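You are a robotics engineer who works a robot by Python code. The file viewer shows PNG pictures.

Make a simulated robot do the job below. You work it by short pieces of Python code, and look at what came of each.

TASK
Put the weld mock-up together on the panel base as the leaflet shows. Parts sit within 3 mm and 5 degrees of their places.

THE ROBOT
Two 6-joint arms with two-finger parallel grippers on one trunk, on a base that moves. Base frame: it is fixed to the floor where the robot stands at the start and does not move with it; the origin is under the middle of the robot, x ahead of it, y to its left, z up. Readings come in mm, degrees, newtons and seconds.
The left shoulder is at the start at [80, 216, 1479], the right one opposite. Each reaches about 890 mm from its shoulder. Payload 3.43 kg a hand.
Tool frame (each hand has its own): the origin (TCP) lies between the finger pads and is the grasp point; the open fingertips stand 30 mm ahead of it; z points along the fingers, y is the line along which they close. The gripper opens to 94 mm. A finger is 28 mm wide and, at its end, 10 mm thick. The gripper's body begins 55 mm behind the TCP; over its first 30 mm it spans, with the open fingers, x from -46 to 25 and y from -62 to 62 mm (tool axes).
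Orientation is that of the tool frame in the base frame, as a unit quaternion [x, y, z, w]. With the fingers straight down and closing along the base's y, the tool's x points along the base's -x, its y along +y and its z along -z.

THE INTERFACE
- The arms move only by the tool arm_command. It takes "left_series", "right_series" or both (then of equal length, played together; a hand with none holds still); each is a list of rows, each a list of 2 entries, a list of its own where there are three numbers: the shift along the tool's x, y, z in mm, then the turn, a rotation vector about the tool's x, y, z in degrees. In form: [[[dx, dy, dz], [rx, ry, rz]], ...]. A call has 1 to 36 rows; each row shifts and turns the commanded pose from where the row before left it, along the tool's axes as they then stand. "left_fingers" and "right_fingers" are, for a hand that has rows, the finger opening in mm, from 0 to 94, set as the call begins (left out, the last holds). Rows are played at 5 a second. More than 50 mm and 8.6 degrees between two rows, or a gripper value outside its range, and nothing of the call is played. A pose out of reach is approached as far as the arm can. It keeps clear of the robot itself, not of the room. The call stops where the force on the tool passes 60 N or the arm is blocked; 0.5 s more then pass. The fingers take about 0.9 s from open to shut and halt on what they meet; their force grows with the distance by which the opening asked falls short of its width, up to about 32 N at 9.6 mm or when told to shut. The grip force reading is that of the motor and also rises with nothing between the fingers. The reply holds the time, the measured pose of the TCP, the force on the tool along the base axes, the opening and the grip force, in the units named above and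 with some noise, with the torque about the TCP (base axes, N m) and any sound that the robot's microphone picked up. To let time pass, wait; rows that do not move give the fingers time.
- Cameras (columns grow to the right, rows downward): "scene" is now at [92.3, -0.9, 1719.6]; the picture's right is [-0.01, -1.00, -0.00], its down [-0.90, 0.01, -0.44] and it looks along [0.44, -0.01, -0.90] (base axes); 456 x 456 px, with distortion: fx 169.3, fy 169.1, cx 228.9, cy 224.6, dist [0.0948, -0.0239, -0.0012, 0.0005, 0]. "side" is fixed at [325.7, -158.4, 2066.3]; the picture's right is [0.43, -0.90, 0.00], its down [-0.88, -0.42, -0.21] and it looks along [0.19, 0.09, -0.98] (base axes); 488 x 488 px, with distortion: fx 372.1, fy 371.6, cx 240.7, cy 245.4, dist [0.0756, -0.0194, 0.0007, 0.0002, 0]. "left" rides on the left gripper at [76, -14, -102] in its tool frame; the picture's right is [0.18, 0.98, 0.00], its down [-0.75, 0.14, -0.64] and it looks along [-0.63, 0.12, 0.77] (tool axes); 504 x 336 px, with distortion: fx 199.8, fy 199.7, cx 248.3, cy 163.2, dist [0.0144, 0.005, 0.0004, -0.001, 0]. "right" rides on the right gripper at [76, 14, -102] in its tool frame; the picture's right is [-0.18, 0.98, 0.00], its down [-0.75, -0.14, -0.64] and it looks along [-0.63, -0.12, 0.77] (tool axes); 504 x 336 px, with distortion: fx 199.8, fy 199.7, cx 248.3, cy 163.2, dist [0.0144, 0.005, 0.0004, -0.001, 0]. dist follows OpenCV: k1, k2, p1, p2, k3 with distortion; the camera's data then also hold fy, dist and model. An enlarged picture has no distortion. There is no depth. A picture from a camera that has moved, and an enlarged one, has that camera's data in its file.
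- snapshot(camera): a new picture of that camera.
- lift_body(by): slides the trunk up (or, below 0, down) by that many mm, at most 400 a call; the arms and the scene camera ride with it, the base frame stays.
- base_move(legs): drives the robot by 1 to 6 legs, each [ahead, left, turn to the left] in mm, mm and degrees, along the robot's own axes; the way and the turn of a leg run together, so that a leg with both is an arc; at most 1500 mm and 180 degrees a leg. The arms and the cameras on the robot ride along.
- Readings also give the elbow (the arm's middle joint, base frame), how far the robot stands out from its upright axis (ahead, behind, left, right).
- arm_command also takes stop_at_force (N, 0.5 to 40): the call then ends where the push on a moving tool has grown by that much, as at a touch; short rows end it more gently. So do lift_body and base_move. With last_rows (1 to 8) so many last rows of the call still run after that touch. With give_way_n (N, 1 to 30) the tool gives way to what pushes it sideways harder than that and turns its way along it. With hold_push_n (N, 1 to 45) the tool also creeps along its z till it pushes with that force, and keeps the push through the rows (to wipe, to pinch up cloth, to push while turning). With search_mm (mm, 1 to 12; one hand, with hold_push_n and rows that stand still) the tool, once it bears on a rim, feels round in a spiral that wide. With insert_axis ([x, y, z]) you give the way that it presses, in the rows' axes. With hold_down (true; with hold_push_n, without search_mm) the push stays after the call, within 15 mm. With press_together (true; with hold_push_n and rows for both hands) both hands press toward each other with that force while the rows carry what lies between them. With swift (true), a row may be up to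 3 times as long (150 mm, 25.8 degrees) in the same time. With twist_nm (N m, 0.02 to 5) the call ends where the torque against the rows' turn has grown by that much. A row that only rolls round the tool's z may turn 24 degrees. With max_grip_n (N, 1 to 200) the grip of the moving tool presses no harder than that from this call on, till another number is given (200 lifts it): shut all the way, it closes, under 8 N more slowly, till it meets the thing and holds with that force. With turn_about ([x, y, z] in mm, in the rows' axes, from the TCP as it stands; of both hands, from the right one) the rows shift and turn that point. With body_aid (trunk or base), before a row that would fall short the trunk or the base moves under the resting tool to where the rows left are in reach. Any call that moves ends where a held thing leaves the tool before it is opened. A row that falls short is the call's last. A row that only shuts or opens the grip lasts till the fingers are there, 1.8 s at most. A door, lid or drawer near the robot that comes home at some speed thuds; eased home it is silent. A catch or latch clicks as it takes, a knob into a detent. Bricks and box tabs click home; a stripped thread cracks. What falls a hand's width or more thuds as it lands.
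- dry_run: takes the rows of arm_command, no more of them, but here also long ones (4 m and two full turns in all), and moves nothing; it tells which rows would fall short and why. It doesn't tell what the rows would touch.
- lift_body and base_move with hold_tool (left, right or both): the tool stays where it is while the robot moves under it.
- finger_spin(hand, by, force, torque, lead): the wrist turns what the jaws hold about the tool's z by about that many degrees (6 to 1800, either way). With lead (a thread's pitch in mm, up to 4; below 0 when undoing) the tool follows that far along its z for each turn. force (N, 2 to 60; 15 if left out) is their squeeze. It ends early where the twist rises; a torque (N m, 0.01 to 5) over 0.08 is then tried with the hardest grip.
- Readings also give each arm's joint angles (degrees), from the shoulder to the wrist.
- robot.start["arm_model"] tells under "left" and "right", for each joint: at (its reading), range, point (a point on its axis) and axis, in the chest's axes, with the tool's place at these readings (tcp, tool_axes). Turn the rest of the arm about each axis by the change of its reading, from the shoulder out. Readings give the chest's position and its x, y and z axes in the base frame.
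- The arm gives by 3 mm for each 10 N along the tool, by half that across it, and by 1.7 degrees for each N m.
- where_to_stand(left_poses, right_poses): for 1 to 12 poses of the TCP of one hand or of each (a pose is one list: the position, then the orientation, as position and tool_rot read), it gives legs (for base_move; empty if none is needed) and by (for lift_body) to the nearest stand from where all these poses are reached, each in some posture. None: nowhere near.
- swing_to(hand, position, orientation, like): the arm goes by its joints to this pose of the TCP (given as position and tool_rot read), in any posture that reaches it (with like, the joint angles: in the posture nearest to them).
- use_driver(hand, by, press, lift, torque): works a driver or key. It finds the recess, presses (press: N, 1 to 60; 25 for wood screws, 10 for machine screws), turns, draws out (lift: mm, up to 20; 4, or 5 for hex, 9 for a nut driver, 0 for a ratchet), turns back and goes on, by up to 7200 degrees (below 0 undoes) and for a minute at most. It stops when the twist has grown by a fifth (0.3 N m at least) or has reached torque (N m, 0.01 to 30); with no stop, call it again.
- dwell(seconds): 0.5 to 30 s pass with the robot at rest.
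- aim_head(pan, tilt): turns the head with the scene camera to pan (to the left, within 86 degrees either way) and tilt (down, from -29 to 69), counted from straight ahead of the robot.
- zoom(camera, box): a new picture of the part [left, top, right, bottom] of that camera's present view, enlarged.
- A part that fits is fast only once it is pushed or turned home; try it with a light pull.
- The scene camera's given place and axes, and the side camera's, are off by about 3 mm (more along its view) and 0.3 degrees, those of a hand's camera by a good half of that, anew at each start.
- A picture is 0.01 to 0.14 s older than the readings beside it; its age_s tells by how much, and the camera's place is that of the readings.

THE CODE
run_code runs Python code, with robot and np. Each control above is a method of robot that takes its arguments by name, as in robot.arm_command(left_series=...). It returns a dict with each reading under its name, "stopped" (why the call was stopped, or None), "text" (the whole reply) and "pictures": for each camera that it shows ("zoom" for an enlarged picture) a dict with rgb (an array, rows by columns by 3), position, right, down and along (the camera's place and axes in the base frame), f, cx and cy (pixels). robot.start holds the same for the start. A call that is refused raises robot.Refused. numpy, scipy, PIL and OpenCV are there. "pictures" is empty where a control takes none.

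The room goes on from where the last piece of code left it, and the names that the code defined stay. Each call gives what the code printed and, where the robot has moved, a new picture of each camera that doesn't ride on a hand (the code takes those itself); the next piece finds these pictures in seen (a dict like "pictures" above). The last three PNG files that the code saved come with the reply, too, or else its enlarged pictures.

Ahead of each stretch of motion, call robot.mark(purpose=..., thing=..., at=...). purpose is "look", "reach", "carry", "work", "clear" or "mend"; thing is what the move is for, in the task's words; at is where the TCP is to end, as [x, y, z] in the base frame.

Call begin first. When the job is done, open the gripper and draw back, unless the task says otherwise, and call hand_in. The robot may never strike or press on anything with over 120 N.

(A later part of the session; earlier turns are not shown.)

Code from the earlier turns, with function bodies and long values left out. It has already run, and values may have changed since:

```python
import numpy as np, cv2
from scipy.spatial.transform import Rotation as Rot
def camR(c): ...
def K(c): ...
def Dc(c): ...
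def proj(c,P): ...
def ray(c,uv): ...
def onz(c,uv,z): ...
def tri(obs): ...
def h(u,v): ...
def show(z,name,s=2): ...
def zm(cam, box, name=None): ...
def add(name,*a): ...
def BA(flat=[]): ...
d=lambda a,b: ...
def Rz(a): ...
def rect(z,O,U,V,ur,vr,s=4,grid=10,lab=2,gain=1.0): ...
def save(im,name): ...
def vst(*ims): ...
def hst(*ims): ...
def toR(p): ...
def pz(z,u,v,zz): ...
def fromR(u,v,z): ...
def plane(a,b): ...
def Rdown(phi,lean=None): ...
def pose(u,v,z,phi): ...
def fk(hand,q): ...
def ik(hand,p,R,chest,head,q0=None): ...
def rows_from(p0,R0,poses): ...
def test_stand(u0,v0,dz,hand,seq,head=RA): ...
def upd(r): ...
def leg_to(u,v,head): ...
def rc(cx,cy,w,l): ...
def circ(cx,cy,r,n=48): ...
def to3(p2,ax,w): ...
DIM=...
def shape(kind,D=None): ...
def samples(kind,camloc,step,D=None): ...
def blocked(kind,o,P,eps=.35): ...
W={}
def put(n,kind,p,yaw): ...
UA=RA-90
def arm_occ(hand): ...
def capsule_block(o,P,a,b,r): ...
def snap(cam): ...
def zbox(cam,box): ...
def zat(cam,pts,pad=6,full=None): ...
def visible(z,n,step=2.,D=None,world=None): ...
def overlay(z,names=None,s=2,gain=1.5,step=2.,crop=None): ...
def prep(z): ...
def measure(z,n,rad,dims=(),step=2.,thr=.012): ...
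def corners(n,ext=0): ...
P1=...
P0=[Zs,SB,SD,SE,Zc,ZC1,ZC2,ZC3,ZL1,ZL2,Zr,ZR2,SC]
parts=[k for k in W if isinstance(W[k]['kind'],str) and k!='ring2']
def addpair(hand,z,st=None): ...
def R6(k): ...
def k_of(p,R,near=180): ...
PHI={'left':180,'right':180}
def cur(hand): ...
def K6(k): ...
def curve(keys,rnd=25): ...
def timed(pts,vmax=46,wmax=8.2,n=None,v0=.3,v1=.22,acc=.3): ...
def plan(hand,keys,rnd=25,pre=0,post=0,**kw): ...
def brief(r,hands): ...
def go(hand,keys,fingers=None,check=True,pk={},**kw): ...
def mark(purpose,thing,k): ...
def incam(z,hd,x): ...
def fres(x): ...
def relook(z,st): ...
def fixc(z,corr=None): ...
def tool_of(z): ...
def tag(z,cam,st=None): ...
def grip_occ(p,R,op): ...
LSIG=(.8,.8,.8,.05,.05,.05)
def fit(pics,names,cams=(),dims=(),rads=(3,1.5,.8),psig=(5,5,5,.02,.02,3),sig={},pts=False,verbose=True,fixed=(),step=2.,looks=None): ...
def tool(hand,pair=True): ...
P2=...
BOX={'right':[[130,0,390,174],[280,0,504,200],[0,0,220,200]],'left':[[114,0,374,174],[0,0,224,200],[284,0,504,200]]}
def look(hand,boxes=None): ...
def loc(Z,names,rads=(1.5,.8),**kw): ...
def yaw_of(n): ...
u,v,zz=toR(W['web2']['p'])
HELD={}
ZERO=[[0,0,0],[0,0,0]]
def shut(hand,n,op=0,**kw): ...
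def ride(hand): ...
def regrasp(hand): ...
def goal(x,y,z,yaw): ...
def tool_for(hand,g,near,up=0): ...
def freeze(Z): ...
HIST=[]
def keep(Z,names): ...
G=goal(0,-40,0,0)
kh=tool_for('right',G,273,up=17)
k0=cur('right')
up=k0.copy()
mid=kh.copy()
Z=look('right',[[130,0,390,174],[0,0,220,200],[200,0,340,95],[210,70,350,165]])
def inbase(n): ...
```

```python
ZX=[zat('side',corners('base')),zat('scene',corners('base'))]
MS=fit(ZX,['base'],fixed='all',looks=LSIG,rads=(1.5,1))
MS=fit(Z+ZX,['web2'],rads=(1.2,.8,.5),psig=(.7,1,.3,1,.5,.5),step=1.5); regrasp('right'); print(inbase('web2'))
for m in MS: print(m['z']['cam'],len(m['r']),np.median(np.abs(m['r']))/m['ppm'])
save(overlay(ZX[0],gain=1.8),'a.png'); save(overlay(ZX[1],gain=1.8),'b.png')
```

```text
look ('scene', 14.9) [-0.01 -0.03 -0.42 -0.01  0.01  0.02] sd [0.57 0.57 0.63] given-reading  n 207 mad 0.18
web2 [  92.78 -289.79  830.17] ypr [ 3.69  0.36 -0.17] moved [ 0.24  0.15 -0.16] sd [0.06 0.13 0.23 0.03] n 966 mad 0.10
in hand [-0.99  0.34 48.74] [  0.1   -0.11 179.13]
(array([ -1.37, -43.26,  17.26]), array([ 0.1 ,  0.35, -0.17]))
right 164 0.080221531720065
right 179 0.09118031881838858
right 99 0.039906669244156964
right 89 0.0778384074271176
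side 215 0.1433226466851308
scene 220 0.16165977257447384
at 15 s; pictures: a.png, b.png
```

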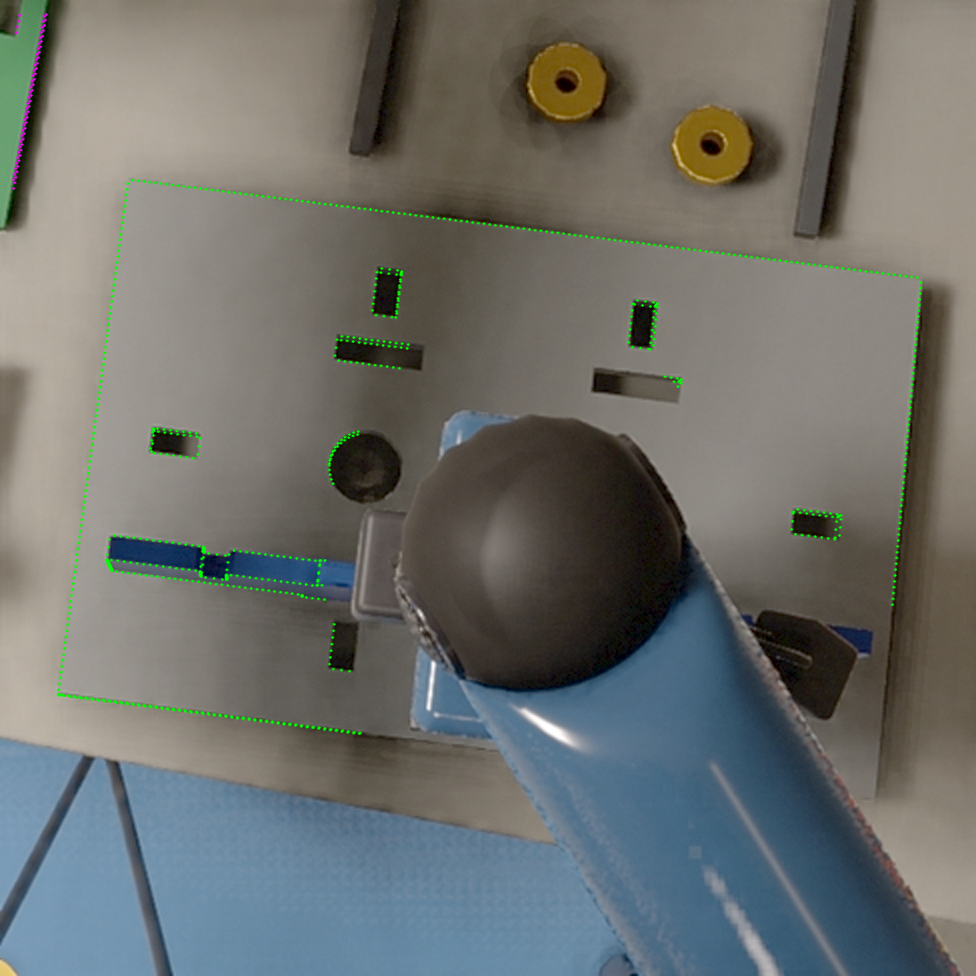

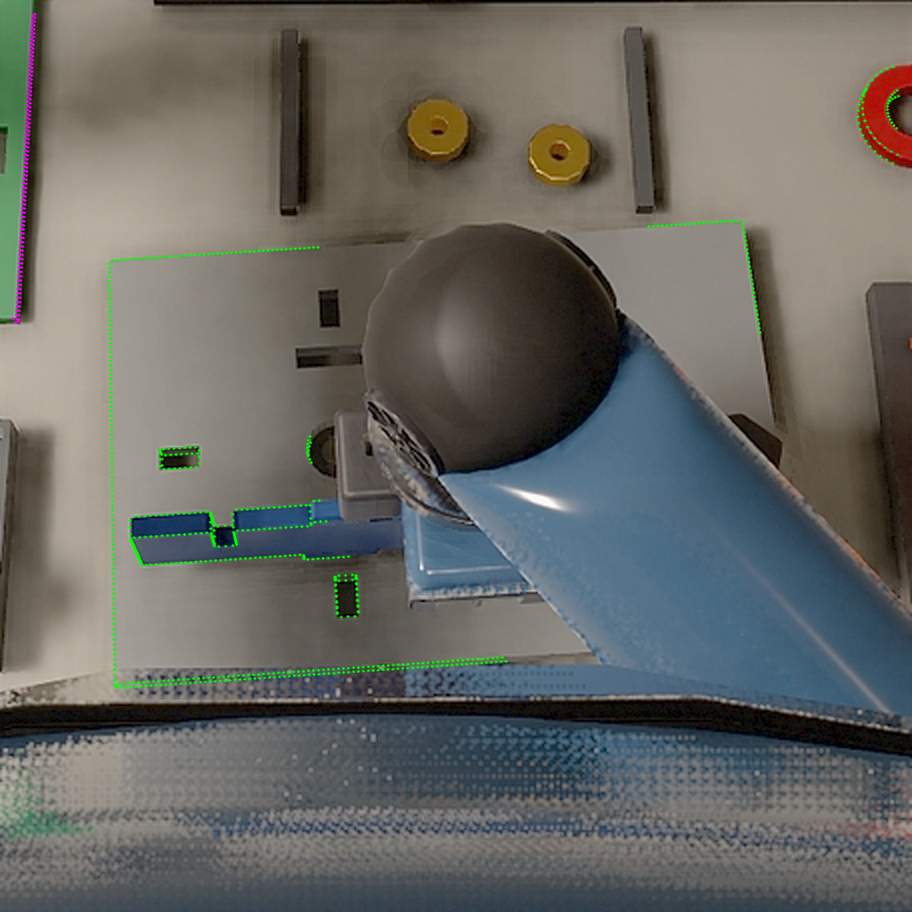

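```python
keep(Z+ZX,['base','web2'])
def lower(hand,G,start,end,F=8,**kw):
    ph=PHI[hand]; a=tool_for(hand,G,ph,up=start); b=tool_for(hand,G,ph,up=end); k0=cur(hand)
    n=max(2,int(np.ceil((a[2]-b[2])/4.5))); n0=max(1,int(np.ceil(np.linalg.norm((a-k0)[:3])/4.5)))
    ks=[k0+(a-k0)*(i+1)/n0 for i in range(n0)]+[a+(b-a)*(i+1)/n for i in range(n)]
    rows=rows_from(fromR(*k0[:3]),R6(k0),[(fromR(*k[:3]),R6(k)) for k in ks])
    r=upd(robot.arm_command(**{hand+'_series':rows},stop_at_force=F,**kw)); brief(r,[hand]); ride(hand); print('part in base',inbase(HELD[hand][0])); return r
r=lower('right',G,13,-1.5)
Z=look('right',[[130,0,390,174],[0,0,220,200],[200,0,340,95]]); ZX=[zat('side',corners('base')),zat('scene',corners('base'))]
loc(Z+ZX,['base']); ride('right'); MS=fit(Z+ZX,['web2'],rads=(1.2,.8,.5),psig=(.7,1,1,1,.5,.5),step=1.5); regrasp('right'); print(inbase('web2'))
save(overlay(Z[0],gain=1.8),'a.png'); save(overlay(ZX[1],gain=1.8),'b.png')
```

```text
t 16.6 stopped=stopped in row 6 (right hand): the force on the tool changed by as much as was asked; the commanded pose now lies on the row's line, as far along as the tool got | right at [  95.41 -284.58  869.5   273.79    0.15    0.55] F [-0.8, -0.2, -1.4] T [-0.03, 0.03, 0.03] open 11.7 grip 31.9 right joints allow a turn about the tool's z of: [220.0, -120.0]
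part in base (array([  0.71, -38.11,   7.84]), array([ 0.12, -0.04, -0.32]))
look ('right', 16.6) [-1.08 -0.11  0.27 -0.01  0.01  0.04] sd [0.15 0.14 0.15] given-reading [-1.86 -1.79  2.94] n 639 mad 0.16
look ('scene', 16.6) [-0.03 -0.03 -0.45 -0.01  0.01  0.02] sd [0.57 0.57 0.63] given-reading  n 224 mad 0.21
web2 [  94.39 -285.65  819.95] ypr [ 3.71 -0.07 -0.48] moved [ 0.02 -0.06 -1.07] sd [0.07 0.14 0.35 0.03] n 858 mad 0.10
in hand [-0.98  0.41 49.81] [  0.12  -0.07 178.98]
(array([  0.49, -39.23,   7.04]), array([ 0.12, -0.08, -0.48]))
at 17 s; pictures: scene, side, a.png, b.png
```

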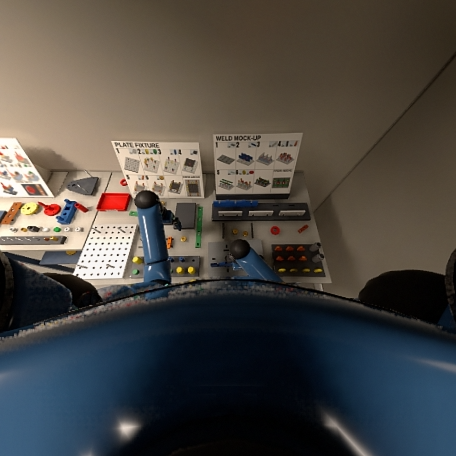

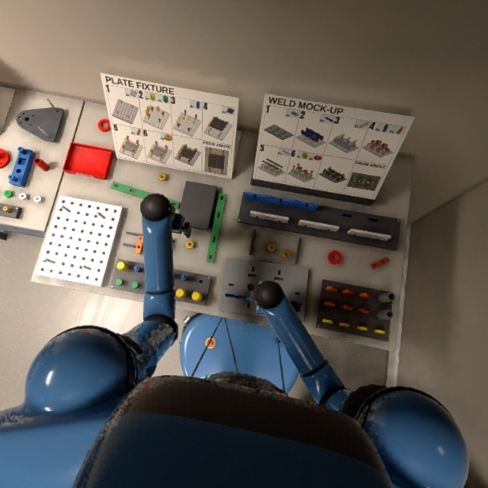

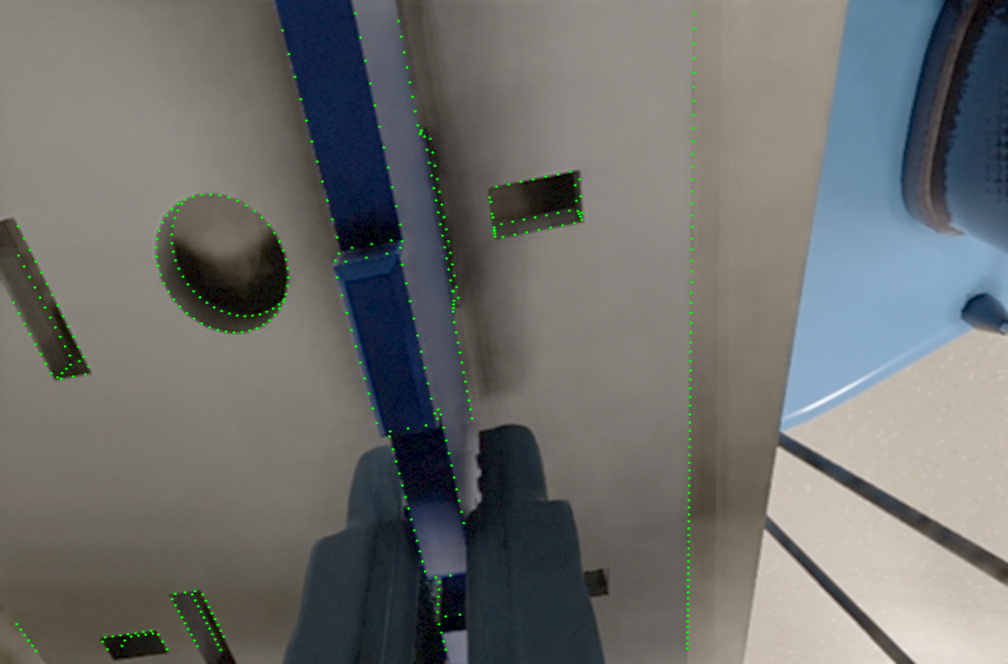

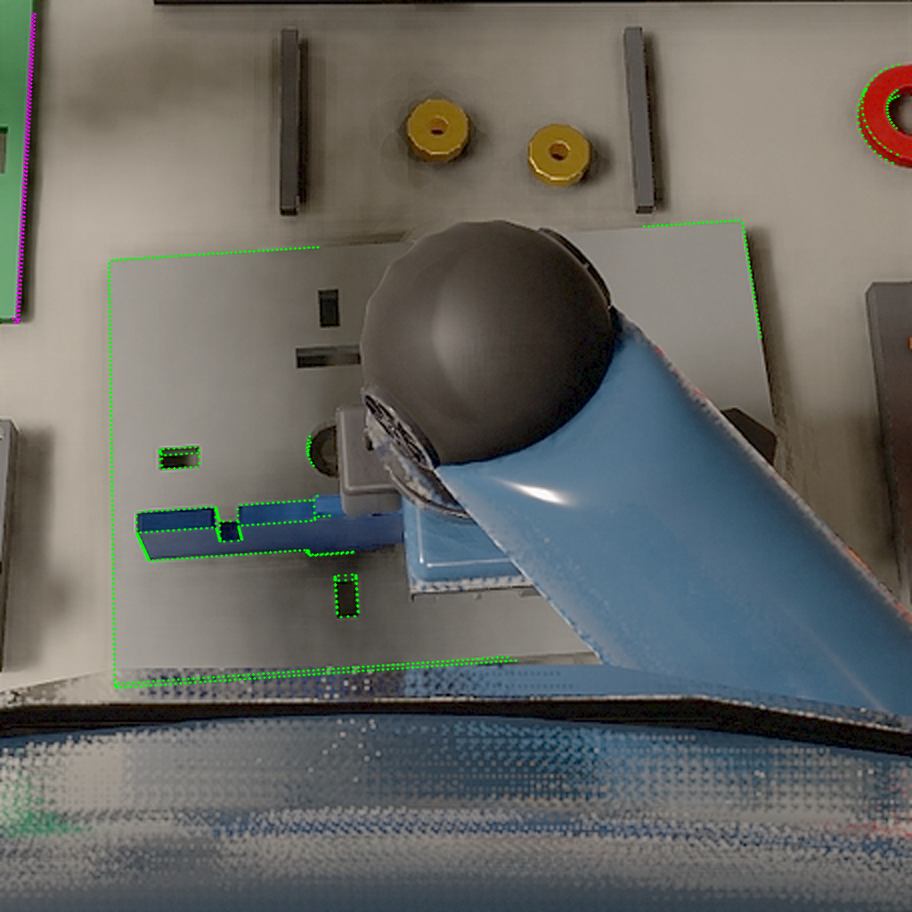

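```python
r=lower('right',G,7,-2.5,F=16)
Z=look('right',[[130,0,390,174],[0,0,220,200],[200,0,340,95]]); ZX=[zat('side',corners('base')),zat('scene',corners('base'))]
loc(Z+ZX,['base']); ride('right'); MS=fit(Z+ZX,['web2'],rads=(1.2,.8,.5),psig=(.7,1,1,1,.5,.5),step=1.5); regrasp('right'); print(inbase('web2'))
save(overlay(ZX[1],gain=1.8),'b.png')
```

```text
t 17.6 stopped=None | right at [  94.17 -286.11  861.8   273.21    0.33    1.06] F [-0.6, -1.3, 3.8] T [0.26, 0.13, 0.07] open 11.7 grip 31.9 right joints allow a turn about the tool's z of: [220.0, -120.0]
part in base (array([ -0.45, -39.16,  -0.93]), array([-0.49, -0.26,  0.04]))
look ('right', 17.6) [-0.39 -0.35 -0.53 -0.   -0.01  0.07] sd [0.15 0.13 0.12] given-reading [-0.32 -1.61  0.84] n 620 mad 0.15
look ('scene', 17.6) [ 0.02  0.02 -0.43 -0.    0.01  0.02] sd [0.57 0.57 0.62] given-reading  n 225 mad 0.20
web2 [  93.63 -285.87  811.3 ] ypr [ 3.26 -0.22  0.3 ] moved [-0.05  0.23 -0.16] sd [0.15 0.18 0.28 0.04] n 643 mad 0.11
in hand [-1.02  0.18 49.97] [  0.02  -0.11 179.23]
(array([ -0.27, -39.41,  -1.61]), array([-0.32, -0.23,  0.3 ]))
at 18 s; pictures: scene, side, b.png
```

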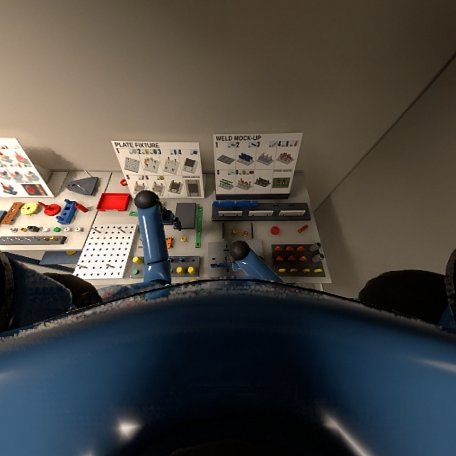

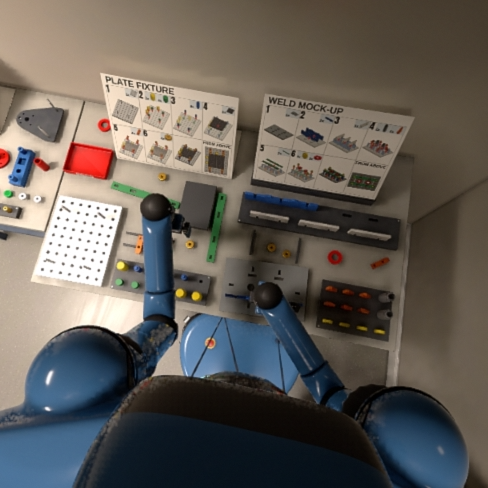

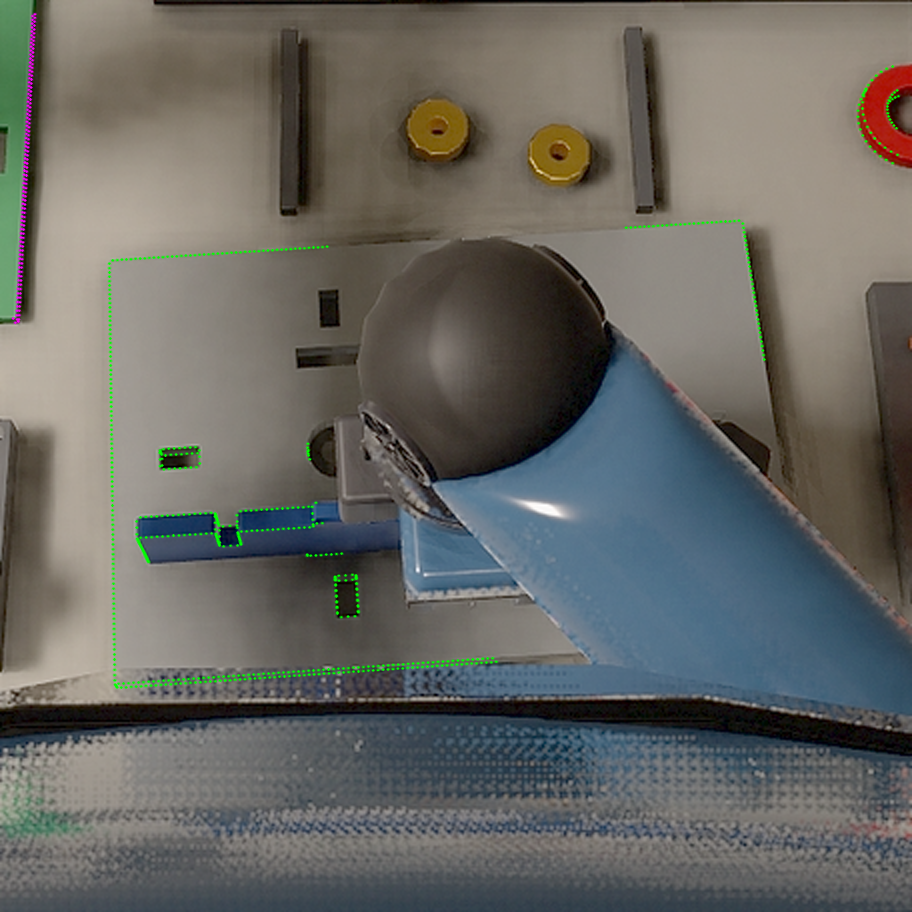

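```python
CMD={}
def cmd_apply(hand,rows):
    p,R=CMD[hand]
    for d,w in rows: p=p+R@np.array(d); R=R@Rot.from_rotvec(w,degrees=True).as_matrix()
    CMD[hand]=(p,R)
def cmd_filter(hand,a=.3):
    p,R=CMD[hand]; pm,Rm=tool(hand); e=Rot.from_matrix(Rm@R.T).as_rotvec()
    print('  dev',toR(pm)-toR(p),np.degrees(Rz(UA).T@e))
    CMD[hand]=(p+a*(pm-p),Rot.from_rotvec(a*e).as_matrix()@R)
def cmdk(hand): return k_of(*CMD[hand],near=PHI[hand])
def plan(hand,keys,rnd=25,pre=0,post=0,rel=False,**kw):
    k0=cur(hand) if rel else cmdk(hand); ks=timed(curve([k0]+list(keys),rnd),**kw); ks=np.array([k0]*pre+list(ks)+[ks[-1]]*post)
    return rows_from(fromR(*k0[:3]),R6(k0),[(fromR(*k[:3]),R6(k)) for k in ks]),ks
def brief(r,hands):
    s='t %.1f stopped=%s'%(r['time'],r['stopped'] and r['stopped'][:70])
    for hd in hands: s+=' | %s at %s F %s T %s open %.1f grip %.1f'%(hd,cur(hd),r[hd+'_wrist_force'],r[hd+'_torque'],r[hd+'_opening'],r[hd+'_gripper_force'])
    known=('time','left_','right_','trunk','robot x','stands','chest','head pan','stopped','left joints allow','right joints allow')
    print(s,*[l for l in r['text'].split('\n') if not l.startswith(known)])
def go(hand,keys,fingers=None,check=True,pk={},**kw):
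    rows,ks=plan(hand,keys,**pk); a={hand+'_series':rows}
    if check:
        t=robot.dry_run(**a)['text']
        if 'every row' not in t: raise RuntimeError(t)
    if fingers is not None: a[hand+'_fingers']=fingers
    r=upd(robot.arm_command(**a,**kw)); PHI[hand]=ks[-1][3]; cmd_apply(hand,rows); brief(r,[hand])
    if r['stopped']: CMD[hand]=tool(hand); raise RuntimeError(r['stopped'])
    cmd_filter(hand)
    if hand in HELD: ride(hand)
    return r
def release(hand,op,G=None):
    n=HELD.pop(hand)[0]
    r=upd(robot.arm_command(**{hand+'_series':[ZERO],hand+'_fingers':op})); brief(r,[hand])
    if G is not None: W[n]=dict(kind=W[n]['kind'],p=G[0].copy(),R=G[1].copy())
    return n
k0=cur('right'); mark('clear','blue web',k0)
release('right',36,G)
CMD['right']=tool('right'); CMD['left']=tool('left')
Z=look('right',[[130,0,390,174],[0,0,220,200]]); loc(Z,['base']); fit(Z,['web2'],rads=(1.2,.6),psig=(.5,.5,1,1.5,.2,.5)); print(inbase('web2'))
u,v,zz=toR(W['web1']['p']); ph=270+yaw_of('web1'); k0=cmdk('right')
mark('reach','blue web',(u,v,862))
r=go('right',[(k0[0],k0[1],920,k0[3]),(u,v-10,925,ph),(u,v,900,ph)],pk=dict(rnd=[14,14]))
Z=look('right'); loc(Z,['web1','cross1','cross2','fl1']); print(cur('right')); keep(Z,['web1','cross1','cross2','fl1'])
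save(overlay(Z[0]),'a.png')
```

```text
t 19.2 stopped=None | right at [  94.13 -285.89  861.6   273.25    0.33    1.  ] F [-0.3, 0.0, -0.1] T [0.04, 0.01, 0.01] open 35.9 grip 0.0
look ('right', 19.2) [-0.37 -0.18 -0.5  -0.01  0.01  0.03] sd [0.15 0.15 0.16] given-reading [-0.26 -1.65  0.72] n 502 mad 0.17
web2 [  93.51 -286.38  811.99] ypr [ 3.42 -0.03 -0.15] moved [-0.38  0.08 -0.93] sd [0.2  0.26 0.35 0.07] n 254 mad 0.07
(array([ -0.43, -39.91,  -0.93]), array([-0.17, -0.04, -0.15]))
t 22.1 stopped=None | right at [ 96.02  57.78 900.   270.44  -0.15  -0.  ] F [-0.4, -0.8, 0.0] T [-0.03, -0.03, 0.01] open 35.9 grip 0.0
  dev [2.25 0.06 0.  ] [-0.    0.15  0.34]
look ('right', 22.1) [-0.72  1.29  0.26  0.02  0.01  0.03] sd [0.12 0.15 0.15] given-reading [-0.75 -0.67  1.  ] n 839 mad 0.11
[ 94.58  57.42 900.26 270.47  -0.17  -0.01]
at 22 s; pictures: scene, side, a.png
```

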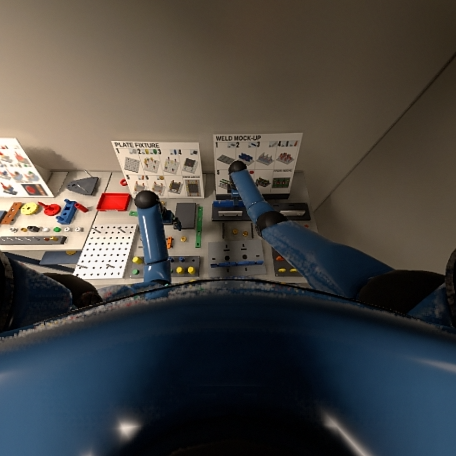

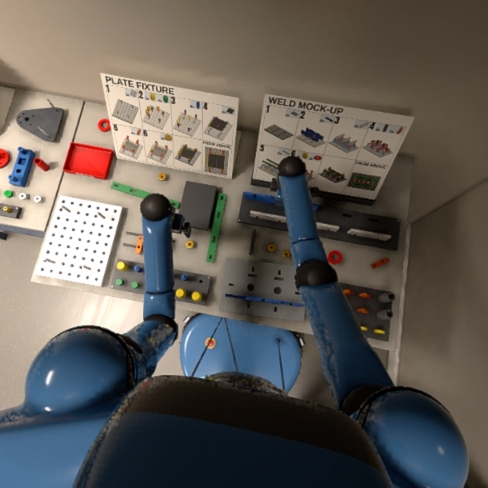

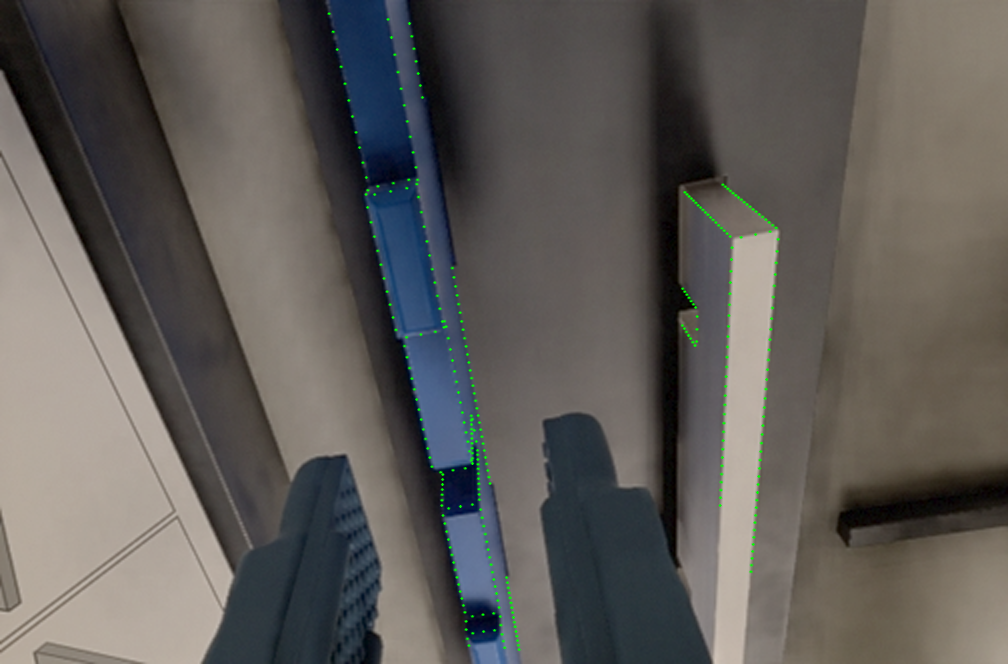

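```python
def shut(hand,n,op=0,centre=True,**kw):
    p,R=tool(hand); w=W[n]; pr,Rr=R.T@(w['p']-p),R.T@w['R']
    r=upd(robot.arm_command(**{hand+'_series':[ZERO],hand+'_fingers':op},**kw)); brief(r,[hand])
    print('  before grip',pr,Rot.from_matrix(Rr).as_euler('ZYX',degrees=True))
    if centre:
        pr[1]=0; yv=np.array([0,np.sign(Rr[1,1]),0]); xv=Rr[:,0]*[1,0,1]; xv/=np.linalg.norm(xv); Rr=np.stack([xv,yv,np.cross(xv,yv)],1)
    HELD[hand]=[n,pr,Rr]; ride(hand); return r
def upright(hand,G,near,up=0,tip=-8):
    """tool pose, fingers straight down, that puts the held part's tip point over its place"""
    n,pr,Rr=HELD[hand]; k=tool_for(hand,G,near,up); k[4:]=0; R=R6(k); t=np.array([0,0,tip]); k[:3]=toR(G[0]+G[1]@t+[0,0,up]-R@(pr+Rr@t)); return k
def tip_err(n,G,tip=-8):
    w=W[n]; t=np.array([0,0,tip]); return G[1].T@(w['p']+w['R']@t-G[0]-G[1]@t),Rot.from_matrix(G[1].T@w['R']).as_euler('ZYX',degrees=True)
def lower(hand,G,start,end,F=16,tip=-8,yawmin=.2,step=4.5,**kw):
    n=HELD[hand][0]; e,ang=tip_err(n,G,tip); k0=cur(hand); d=G[1]@e; du=toR(W[n]['p']-d)-toR(W[n]['p'])
    b=k0.copy(); b[:3]+=du; b[3]-=ang[0] if abs(ang[0])>yawmin and W[n]['kind'] not in('pipe','ring') else 0
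    a=b.copy(); a[2]+=min(start,e[2]); b[2]+=end
    m=max(2,int(np.ceil((a[2]-b[2])/step))); n0=max(1,int(np.ceil(np.linalg.norm((a-k0)[:3])/step)))
    ks=[k0+(a-k0)*(i+1)/n0 for i in range(n0)]+[a+(b-a)*(i+1)/m for i in range(m)]
    rows=rows_from(fromR(*k0[:3]),R6(k0),[(fromR(*k[:3]),R6(k)) for k in ks])
    r=upd(robot.arm_command(**{hand+'_series':rows},stop_at_force=F,**kw)); brief(r,[hand]); cmd_apply(hand,rows)
    if r['stopped']: p,R=CMD[hand]; CMD[hand]=(np.r_[p[:2],tool(hand)[0][2]],R)
    ride(hand); print('  tip err by reading',*tip_err(n,G,tip)); return r
def check(hand,G,static,boxes=None,ext=True,tip=-8,sg=(.5,.5,.15,.7,.3,.4),rads=(1.2,.7,.45),store=False):
    Z=look(hand,boxes); ZX=[zat('side',corners('base')),zat('scene',corners('base'))] if ext else []
    loc(Z+ZX,static,rads=(2,1,.6)); ride(hand); n=HELD[hand][0]; h0=list(HELD[hand])
    fit(Z+ZX,[n],rads=rads,psig=sg,step=1.5); regrasp(hand); print('  TIP ERR',*tip_err(n,G,tip))
    if store: keep(Z+ZX,static)
    return Z,ZX
u,v,zz=toR(W['web1']['p']); ph=270+yaw_of('web1')
r=go('right',[(u,v,890,ph),(u,v,862,ph)],pk=dict(vmax=30,rnd=6,rel=True))
Z=look('right'); loc(Z,['web1','cross1','cross2']); shut('right','web1')
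G=goal(0,40,0,0); kh=upright('right',G,273,up=15); k0=cmdk('right')
mark('carry','blue web',upright('right',G,273))
up=k0.copy(); up[2]=926; mid=kh.copy(); mid[2]=912; mid[1]+=15
r=go('right',[up,mid,kh],pk=dict(rnd=[22,25],v0=.15,acc=.25))
BW=[[130,0,390,174],[0,0,220,200],[280,0,504,200],[200,0,340,95]]
Z,ZX=check('right',G,['base','web2'],BW)
save(overlay(Z[0],gain=1.8),'a.png')
```

```text
t 23.4 stopped=None | right at [ 92.61  57.04 861.6  270.01  -0.18  -0.05] F [0.5, 0.9, 0.0] T [-0.01, -0.01, -0.01] open 35.9 grip 0.0
  dev [-1.12 -1.   -0.13] [-0.06  0.31  0.18]
look ('right', 23.4) [ 0.58 -0.63  0.01  0.   -0.   -0.01] sd [0.09 0.11 0.11] given-reading [-0.47 -3.28  2.43] n 752 mad 0.10
t 24.1 stopped=None | right at [ 92.52  57.48 861.3  270.01  -0.19  -0.04] F [0.0, -0.7, 0.4] T [-0.02, 0.01, -0.01] open 12.0 grip 32.0
  before grip [ 0.55 -0.32 46.12] [  -0.1     0.19 -179.95]
t 26.8 stopped=None | right at [  88.22 -208.38  871.9   273.53   -0.3     0.21] F [-0.5, 0.2, -0.4] T [-0.01, -0.03, -0.03] open 11.9 grip 31.7
  dev [-0.15 -1.74 -2.14] [ 0.19  0.31 -0.06]
look ('right', 26.8) [ 0.72  0.27  0.49 -0.   -0.01  0.05] sd [0.12 0.12 0.1 ] given-reading [ 0.37 -0.29  1.65] n 692 mad 0.16
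look ('scene', 26.8) [-0.17  0.01 -0.1  -0.01  0.01  0.02] sd [0.54 0.54 0.7 ] given-reading  n 445 mad 0.21
web1 [  88.55 -207.59  826.17] ypr [ 3.59  0.02 -0.34] moved [ 0.11 -0.17 -0.1 ] sd [0.06 0.12 0.14 0.04] n 1037 mad 0.15
in hand [ 0.65  0.18 46.22] [ -0.01   0.28 179.45]
  TIP ERR [-0.45 -1.01 13.25] [ 0.    0.01 -0.34]
at 27 s; pictures: scene, side, a.png
```

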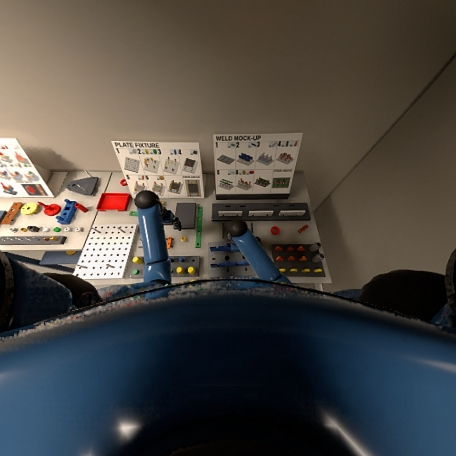

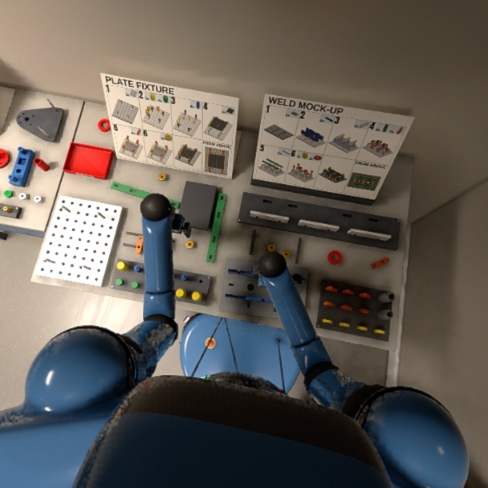

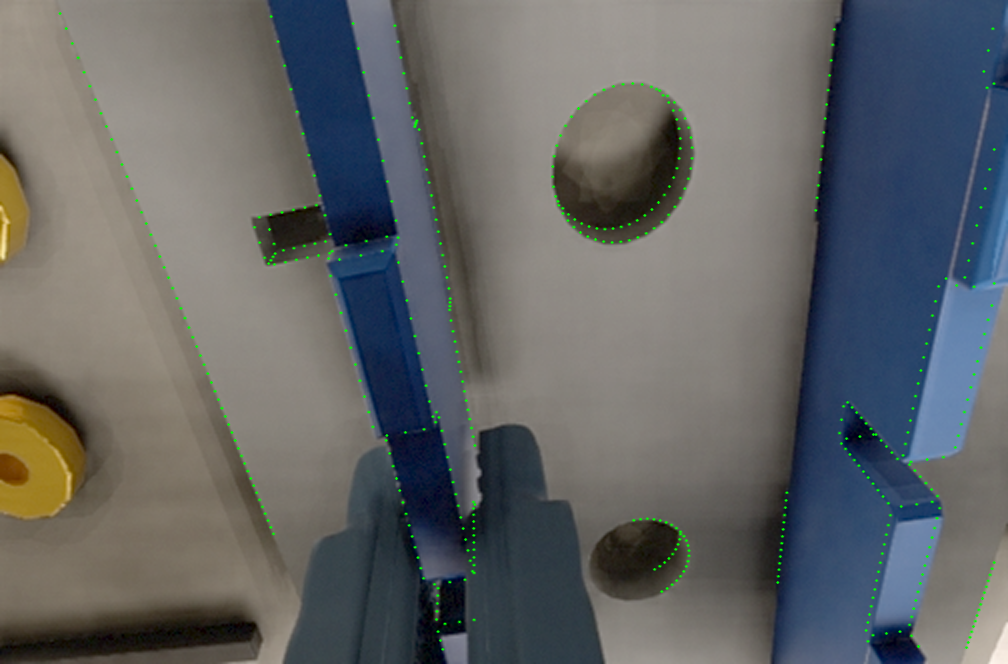

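```python
keep(Z+ZX,['base','web2','web1'])
r=lower('right',G,11,-2.5)
Z,ZX=check('right',G,['base','web2'],BW)
save(overlay(ZX[1],gain=1.8),'a.png')
```

```text
t 27.9 stopped=None | right at [  87.63 -207.08  858.4   273.47   -0.19    0.38] F [2.4, -0.7, 4.4] T [0.07, -0.05, -0.04] open 11.9 grip 31.7
  tip err by reading [-0.83 -0.29 -0.74] [-0.11 -0.09 -0.17]
look ('right', 27.9) [ 0.17 -0.43  0.61 -0.    0.    0.05] sd [0.11 0.11 0.09] given-reading [ 1.09 -2.16  2.15] n 662 mad 0.17
look ('scene', 27.9) [-0.17  0.04 -0.08 -0.    0.01  0.01] sd [0.54 0.54 0.7 ] given-reading  n 449 mad 0.22
web1 [  88.81 -206.64  812.74] ypr [ 3.47 -0.32  0.05] moved [ 0.23  0.23 -0.05] sd [0.07 0.12 0.14 0.03] n 834 mad 0.13
in hand [ 0.89 -0.04 46.27] [  0.04   0.51 179.68]
  TIP ERR [-0.09 -0.03 -0.18] [-0.11 -0.32  0.05]
at 28 s; pictures: scene, side, a.png
```

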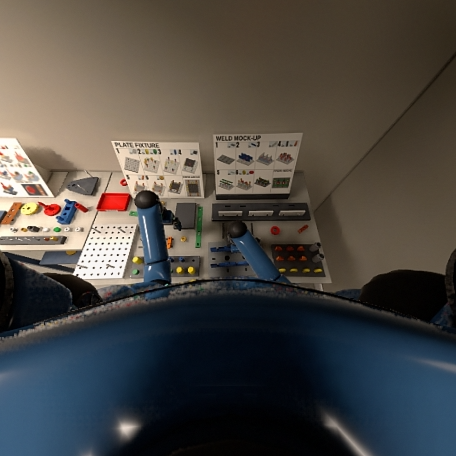

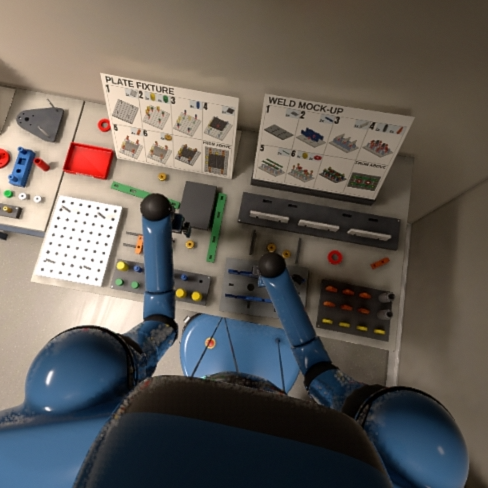

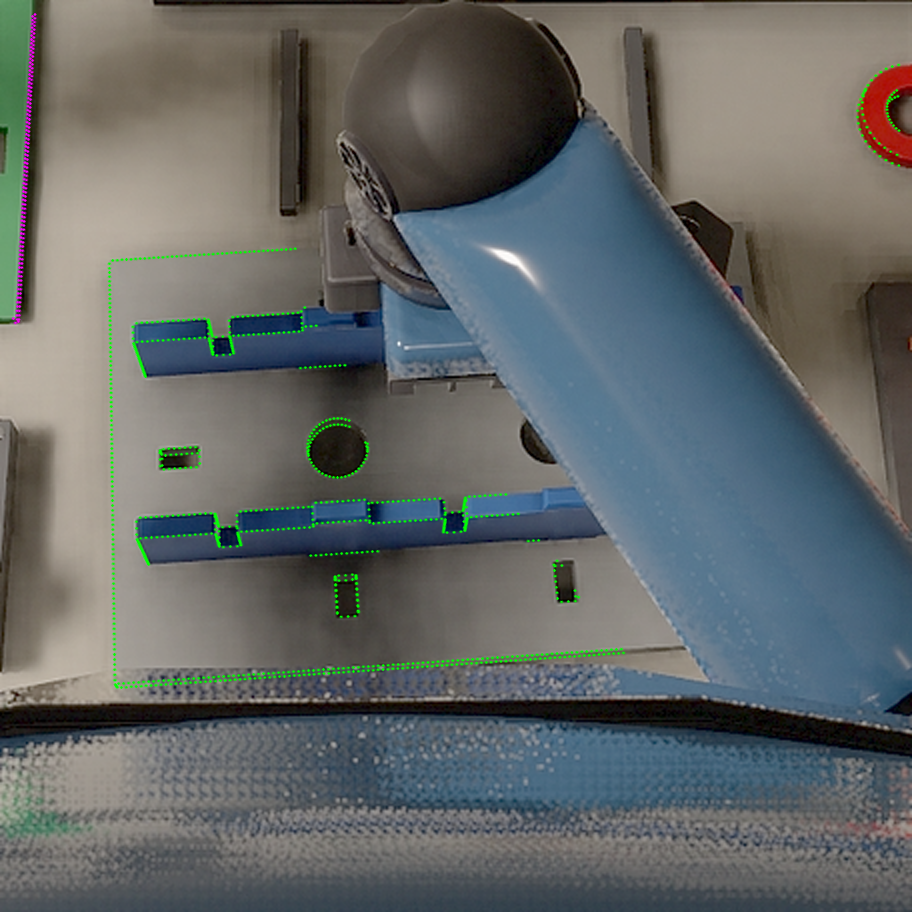

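```python
mark('clear','blue web',cur('right'))
release('right',36,G)
u,v,zz=toR(W['cross1']['p']); ph=270+yaw_of('cross1'); k0=cmdk('right')
mark('reach','white cross plate',(u,v,854))
r=go('right',[(k0[0],k0[1],912,k0[3]),(u,v-10,908,ph),(u,v,888,ph)],pk=dict(rnd=[12,14]))
Z=look('right'); loc(Z,['cross1','cross2','fl1','base']); print(cur('right')); keep(Z,['cross1','cross2','fl1','base'])
ZX=[zat('side',corners('base')),zat('scene',corners('base'))]
loc(ZX,['base']); fit(ZX,['web1','web2'],rads=(1.2,.6),psig=(.3,.3,.3,1.5,.1,.3)); print(inbase('web1'),inbase('web2'))
save(overlay(Z[0]),'a.png')
```

```text
t 29.1 stopped=None | right at [  87.59 -206.86  858.2   273.47   -0.18    0.34] F [0.9, 0.7, -0.5] T [0.01, -0.03, 0.0] open 35.5 grip 0.0
t 31.3 stopped=None | right at [ 63.14  -1.91 888.7  270.25   0.05   0.19] F [-1.0, -0.6, 0.7] T [0.02, 0.01, 0.0] open 35.5 grip 0.1
  dev [-0.71  0.56  0.7 ] [ 0.19 -0.05  0.19]
look ('right', 31.3) [-0.7  -0.45 -0.87 -0.01 -0.01  0.04] sd [0.13 0.14 0.18] given-reading [-0.58 -2.2   0.58] n 767 mad 0.10
[ 63.39  -2.71 887.83 270.29   0.06   0.2 ]
look ('scene', 31.3) [ 0.04 -0.01 -0.1  -0.   -0.    0.02] sd [0.57 0.56 0.67] given-reading  n 388 mad 0.18
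web1 [  88.78 -206.6   812.93] ypr [ 3.51 -0.01  0.11] moved [-0.16 -0.    0.01] sd [0.15 0.13 0.28 0.08] n 628 mad 0.12
web2 [  93.65 -286.21  812.08] ypr [ 3.39 -0.03 -0.14] moved [0.15 0.17 0.09] sd [0.23 0.15 0.28 0.07] n 587 mad 0.17
(array([-0.16, 40.01,  0.01]), array([-0.08, -0.02,  0.11])) (array([ -0.28, -39.75,  -0.83]), array([-0.2 , -0.04, -0.14]))
at 31 s; pictures: scene, side, a.png
```

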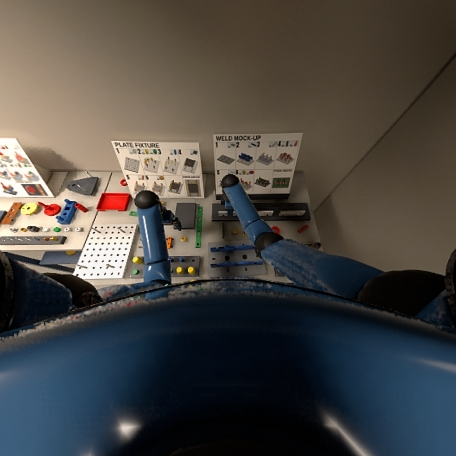

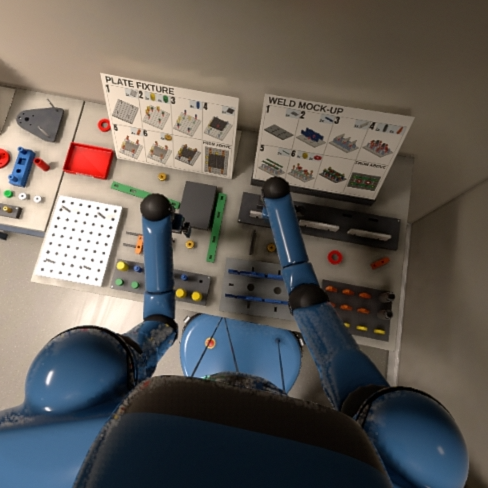

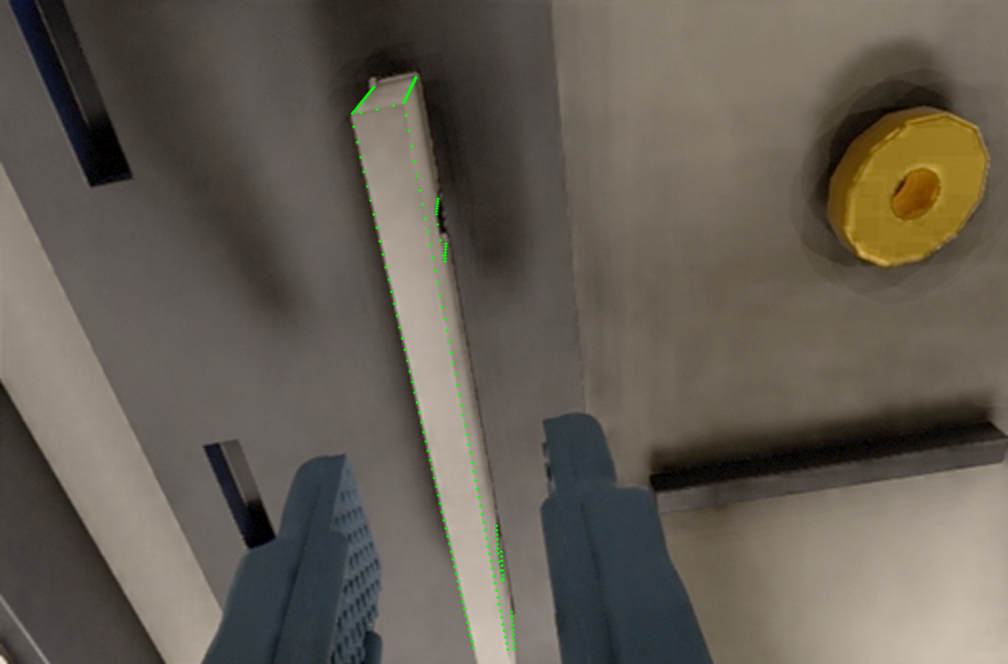

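```python
W['web2']=dict(kind='web',p=goal(-.2,-39.9,-.3,0)[0],R=W['base']['R'].copy())
def pick(hand,n,z,ph,static,du=(0,0),z1=None,**kw):
    u,v,zz=toR(W[n]['p']); u+=du[0]; v+=du[1]; k0=cur(hand)
    go(hand,[(u,v,z1 or k0[2]-10,ph),(u,v,z,ph)],pk=dict(vmax=30,rnd=6,rel=True))
    Z=look(hand); loc(Z,[n]+static); keep(Z,[n]+static); fit(Z,[n],rads=(.8,.5),psig=(.3,.3,.1,.5,.1,.3)); shut(hand,n,**kw); return Z
pick('right','cross1',854,270+yaw_of('cross1'),['cross2','fl1'])
G=goal(-90,0,0,-90); kh=upright('right',G,183,up=55,tip=0); k0=cmdk('right'); print(kh)
mark('carry','white cross plate',upright('right',G,183,tip=0))
up=k0.copy(); up[2]=900; m1=(k0+kh)/2; m1[2]=932; mid=kh.copy(); mid[2]=934; mid[1]+=6
r=go('right',[up,m1,mid,kh],pk=dict(rnd=[22,40,10],v0=.15,acc=.25))
Z,ZX=check('right',G,['base','web2','web1'],BW,tip=0)
save(overlay(Z[0],gain=1.6),'a.png'); save(overlay(ZX[1],gain=1.6),'b.png')
```

```text
t 32.4 stopped=None | right at [ 63.9   -2.53 853.8  269.76  -0.04  -0.29] F [0.0, 0.0, 0.0] T [-0.01, 0.0, -0.02] open 35.5 grip 0.0
  dev [-0.16 -0.37 -0.58] [-0.15 -0.   -0.14]
look ('right', 32.4) [-0.07 -1.06  0.68 -0.01 -0.01  0.  ] sd [0.12 0.13 0.44] given-reading [-0.58 -1.21  2.69] n 465 mad 0.07
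cross1 [ 63.83  -2.53 804.56] ypr [ 0.06  0.01 -0.07] moved [-0.01 -0.05 -0.02] sd [0.1  0.11 0.1  0.05] n 466 mad 0.07
t 33.4 stopped=None | right at [ 63.78  -2.19 854.1  269.76  -0.05  -0.27] F [0.4, -0.2, -1.3] T [0.0, -0.01, -0.01] open 11.4 grip 32.4
  before grip [-1.05 -0.59 49.92] [  -0.3     0.02 -179.79]
[   1.68 -253.19  917.85  183.58    0.      0.  ]
t 37.1 stopped=None | right at [   1.81 -254.15  917.3   183.54   -0.05   -0.21] F [0.5, -0.2, -1.5] T [0.0, 0.0, 0.02] open 11.4 grip 32.1
  dev [ 0.13 -0.95 -0.55] [ 0.04  0.21 -0.05]
look ('right', 37.1) [-0.72 -0.81 -0.73  0.01 -0.03  0.22] sd [0.11 0.15 0.14] given-reading [ 1.35 -1.79  0.52] n 1974 mad 0.22
look ('scene', 37.1) [-0.14 -0.15  0.03 -0.    0.    0.03] sd [0.56 0.55 0.61] given-reading  n 227 mad 0.22
cross1 [   1.75 -253.91  866.59] ypr [-86.15   0.17  -0.61] moved [-0.39  0.03 -0.07] sd [0.07 0.07 0.15 0.08] n 763 mad 0.09
in hand [-1.11  0.38 49.99] [ -0.09  -0.09 179.6 ]
  TIP ERR [ 1.77  0.02 53.66] [ 0.26  0.17 -0.61]
at 37 s; pictures: scene, side, a.png, b.png
```

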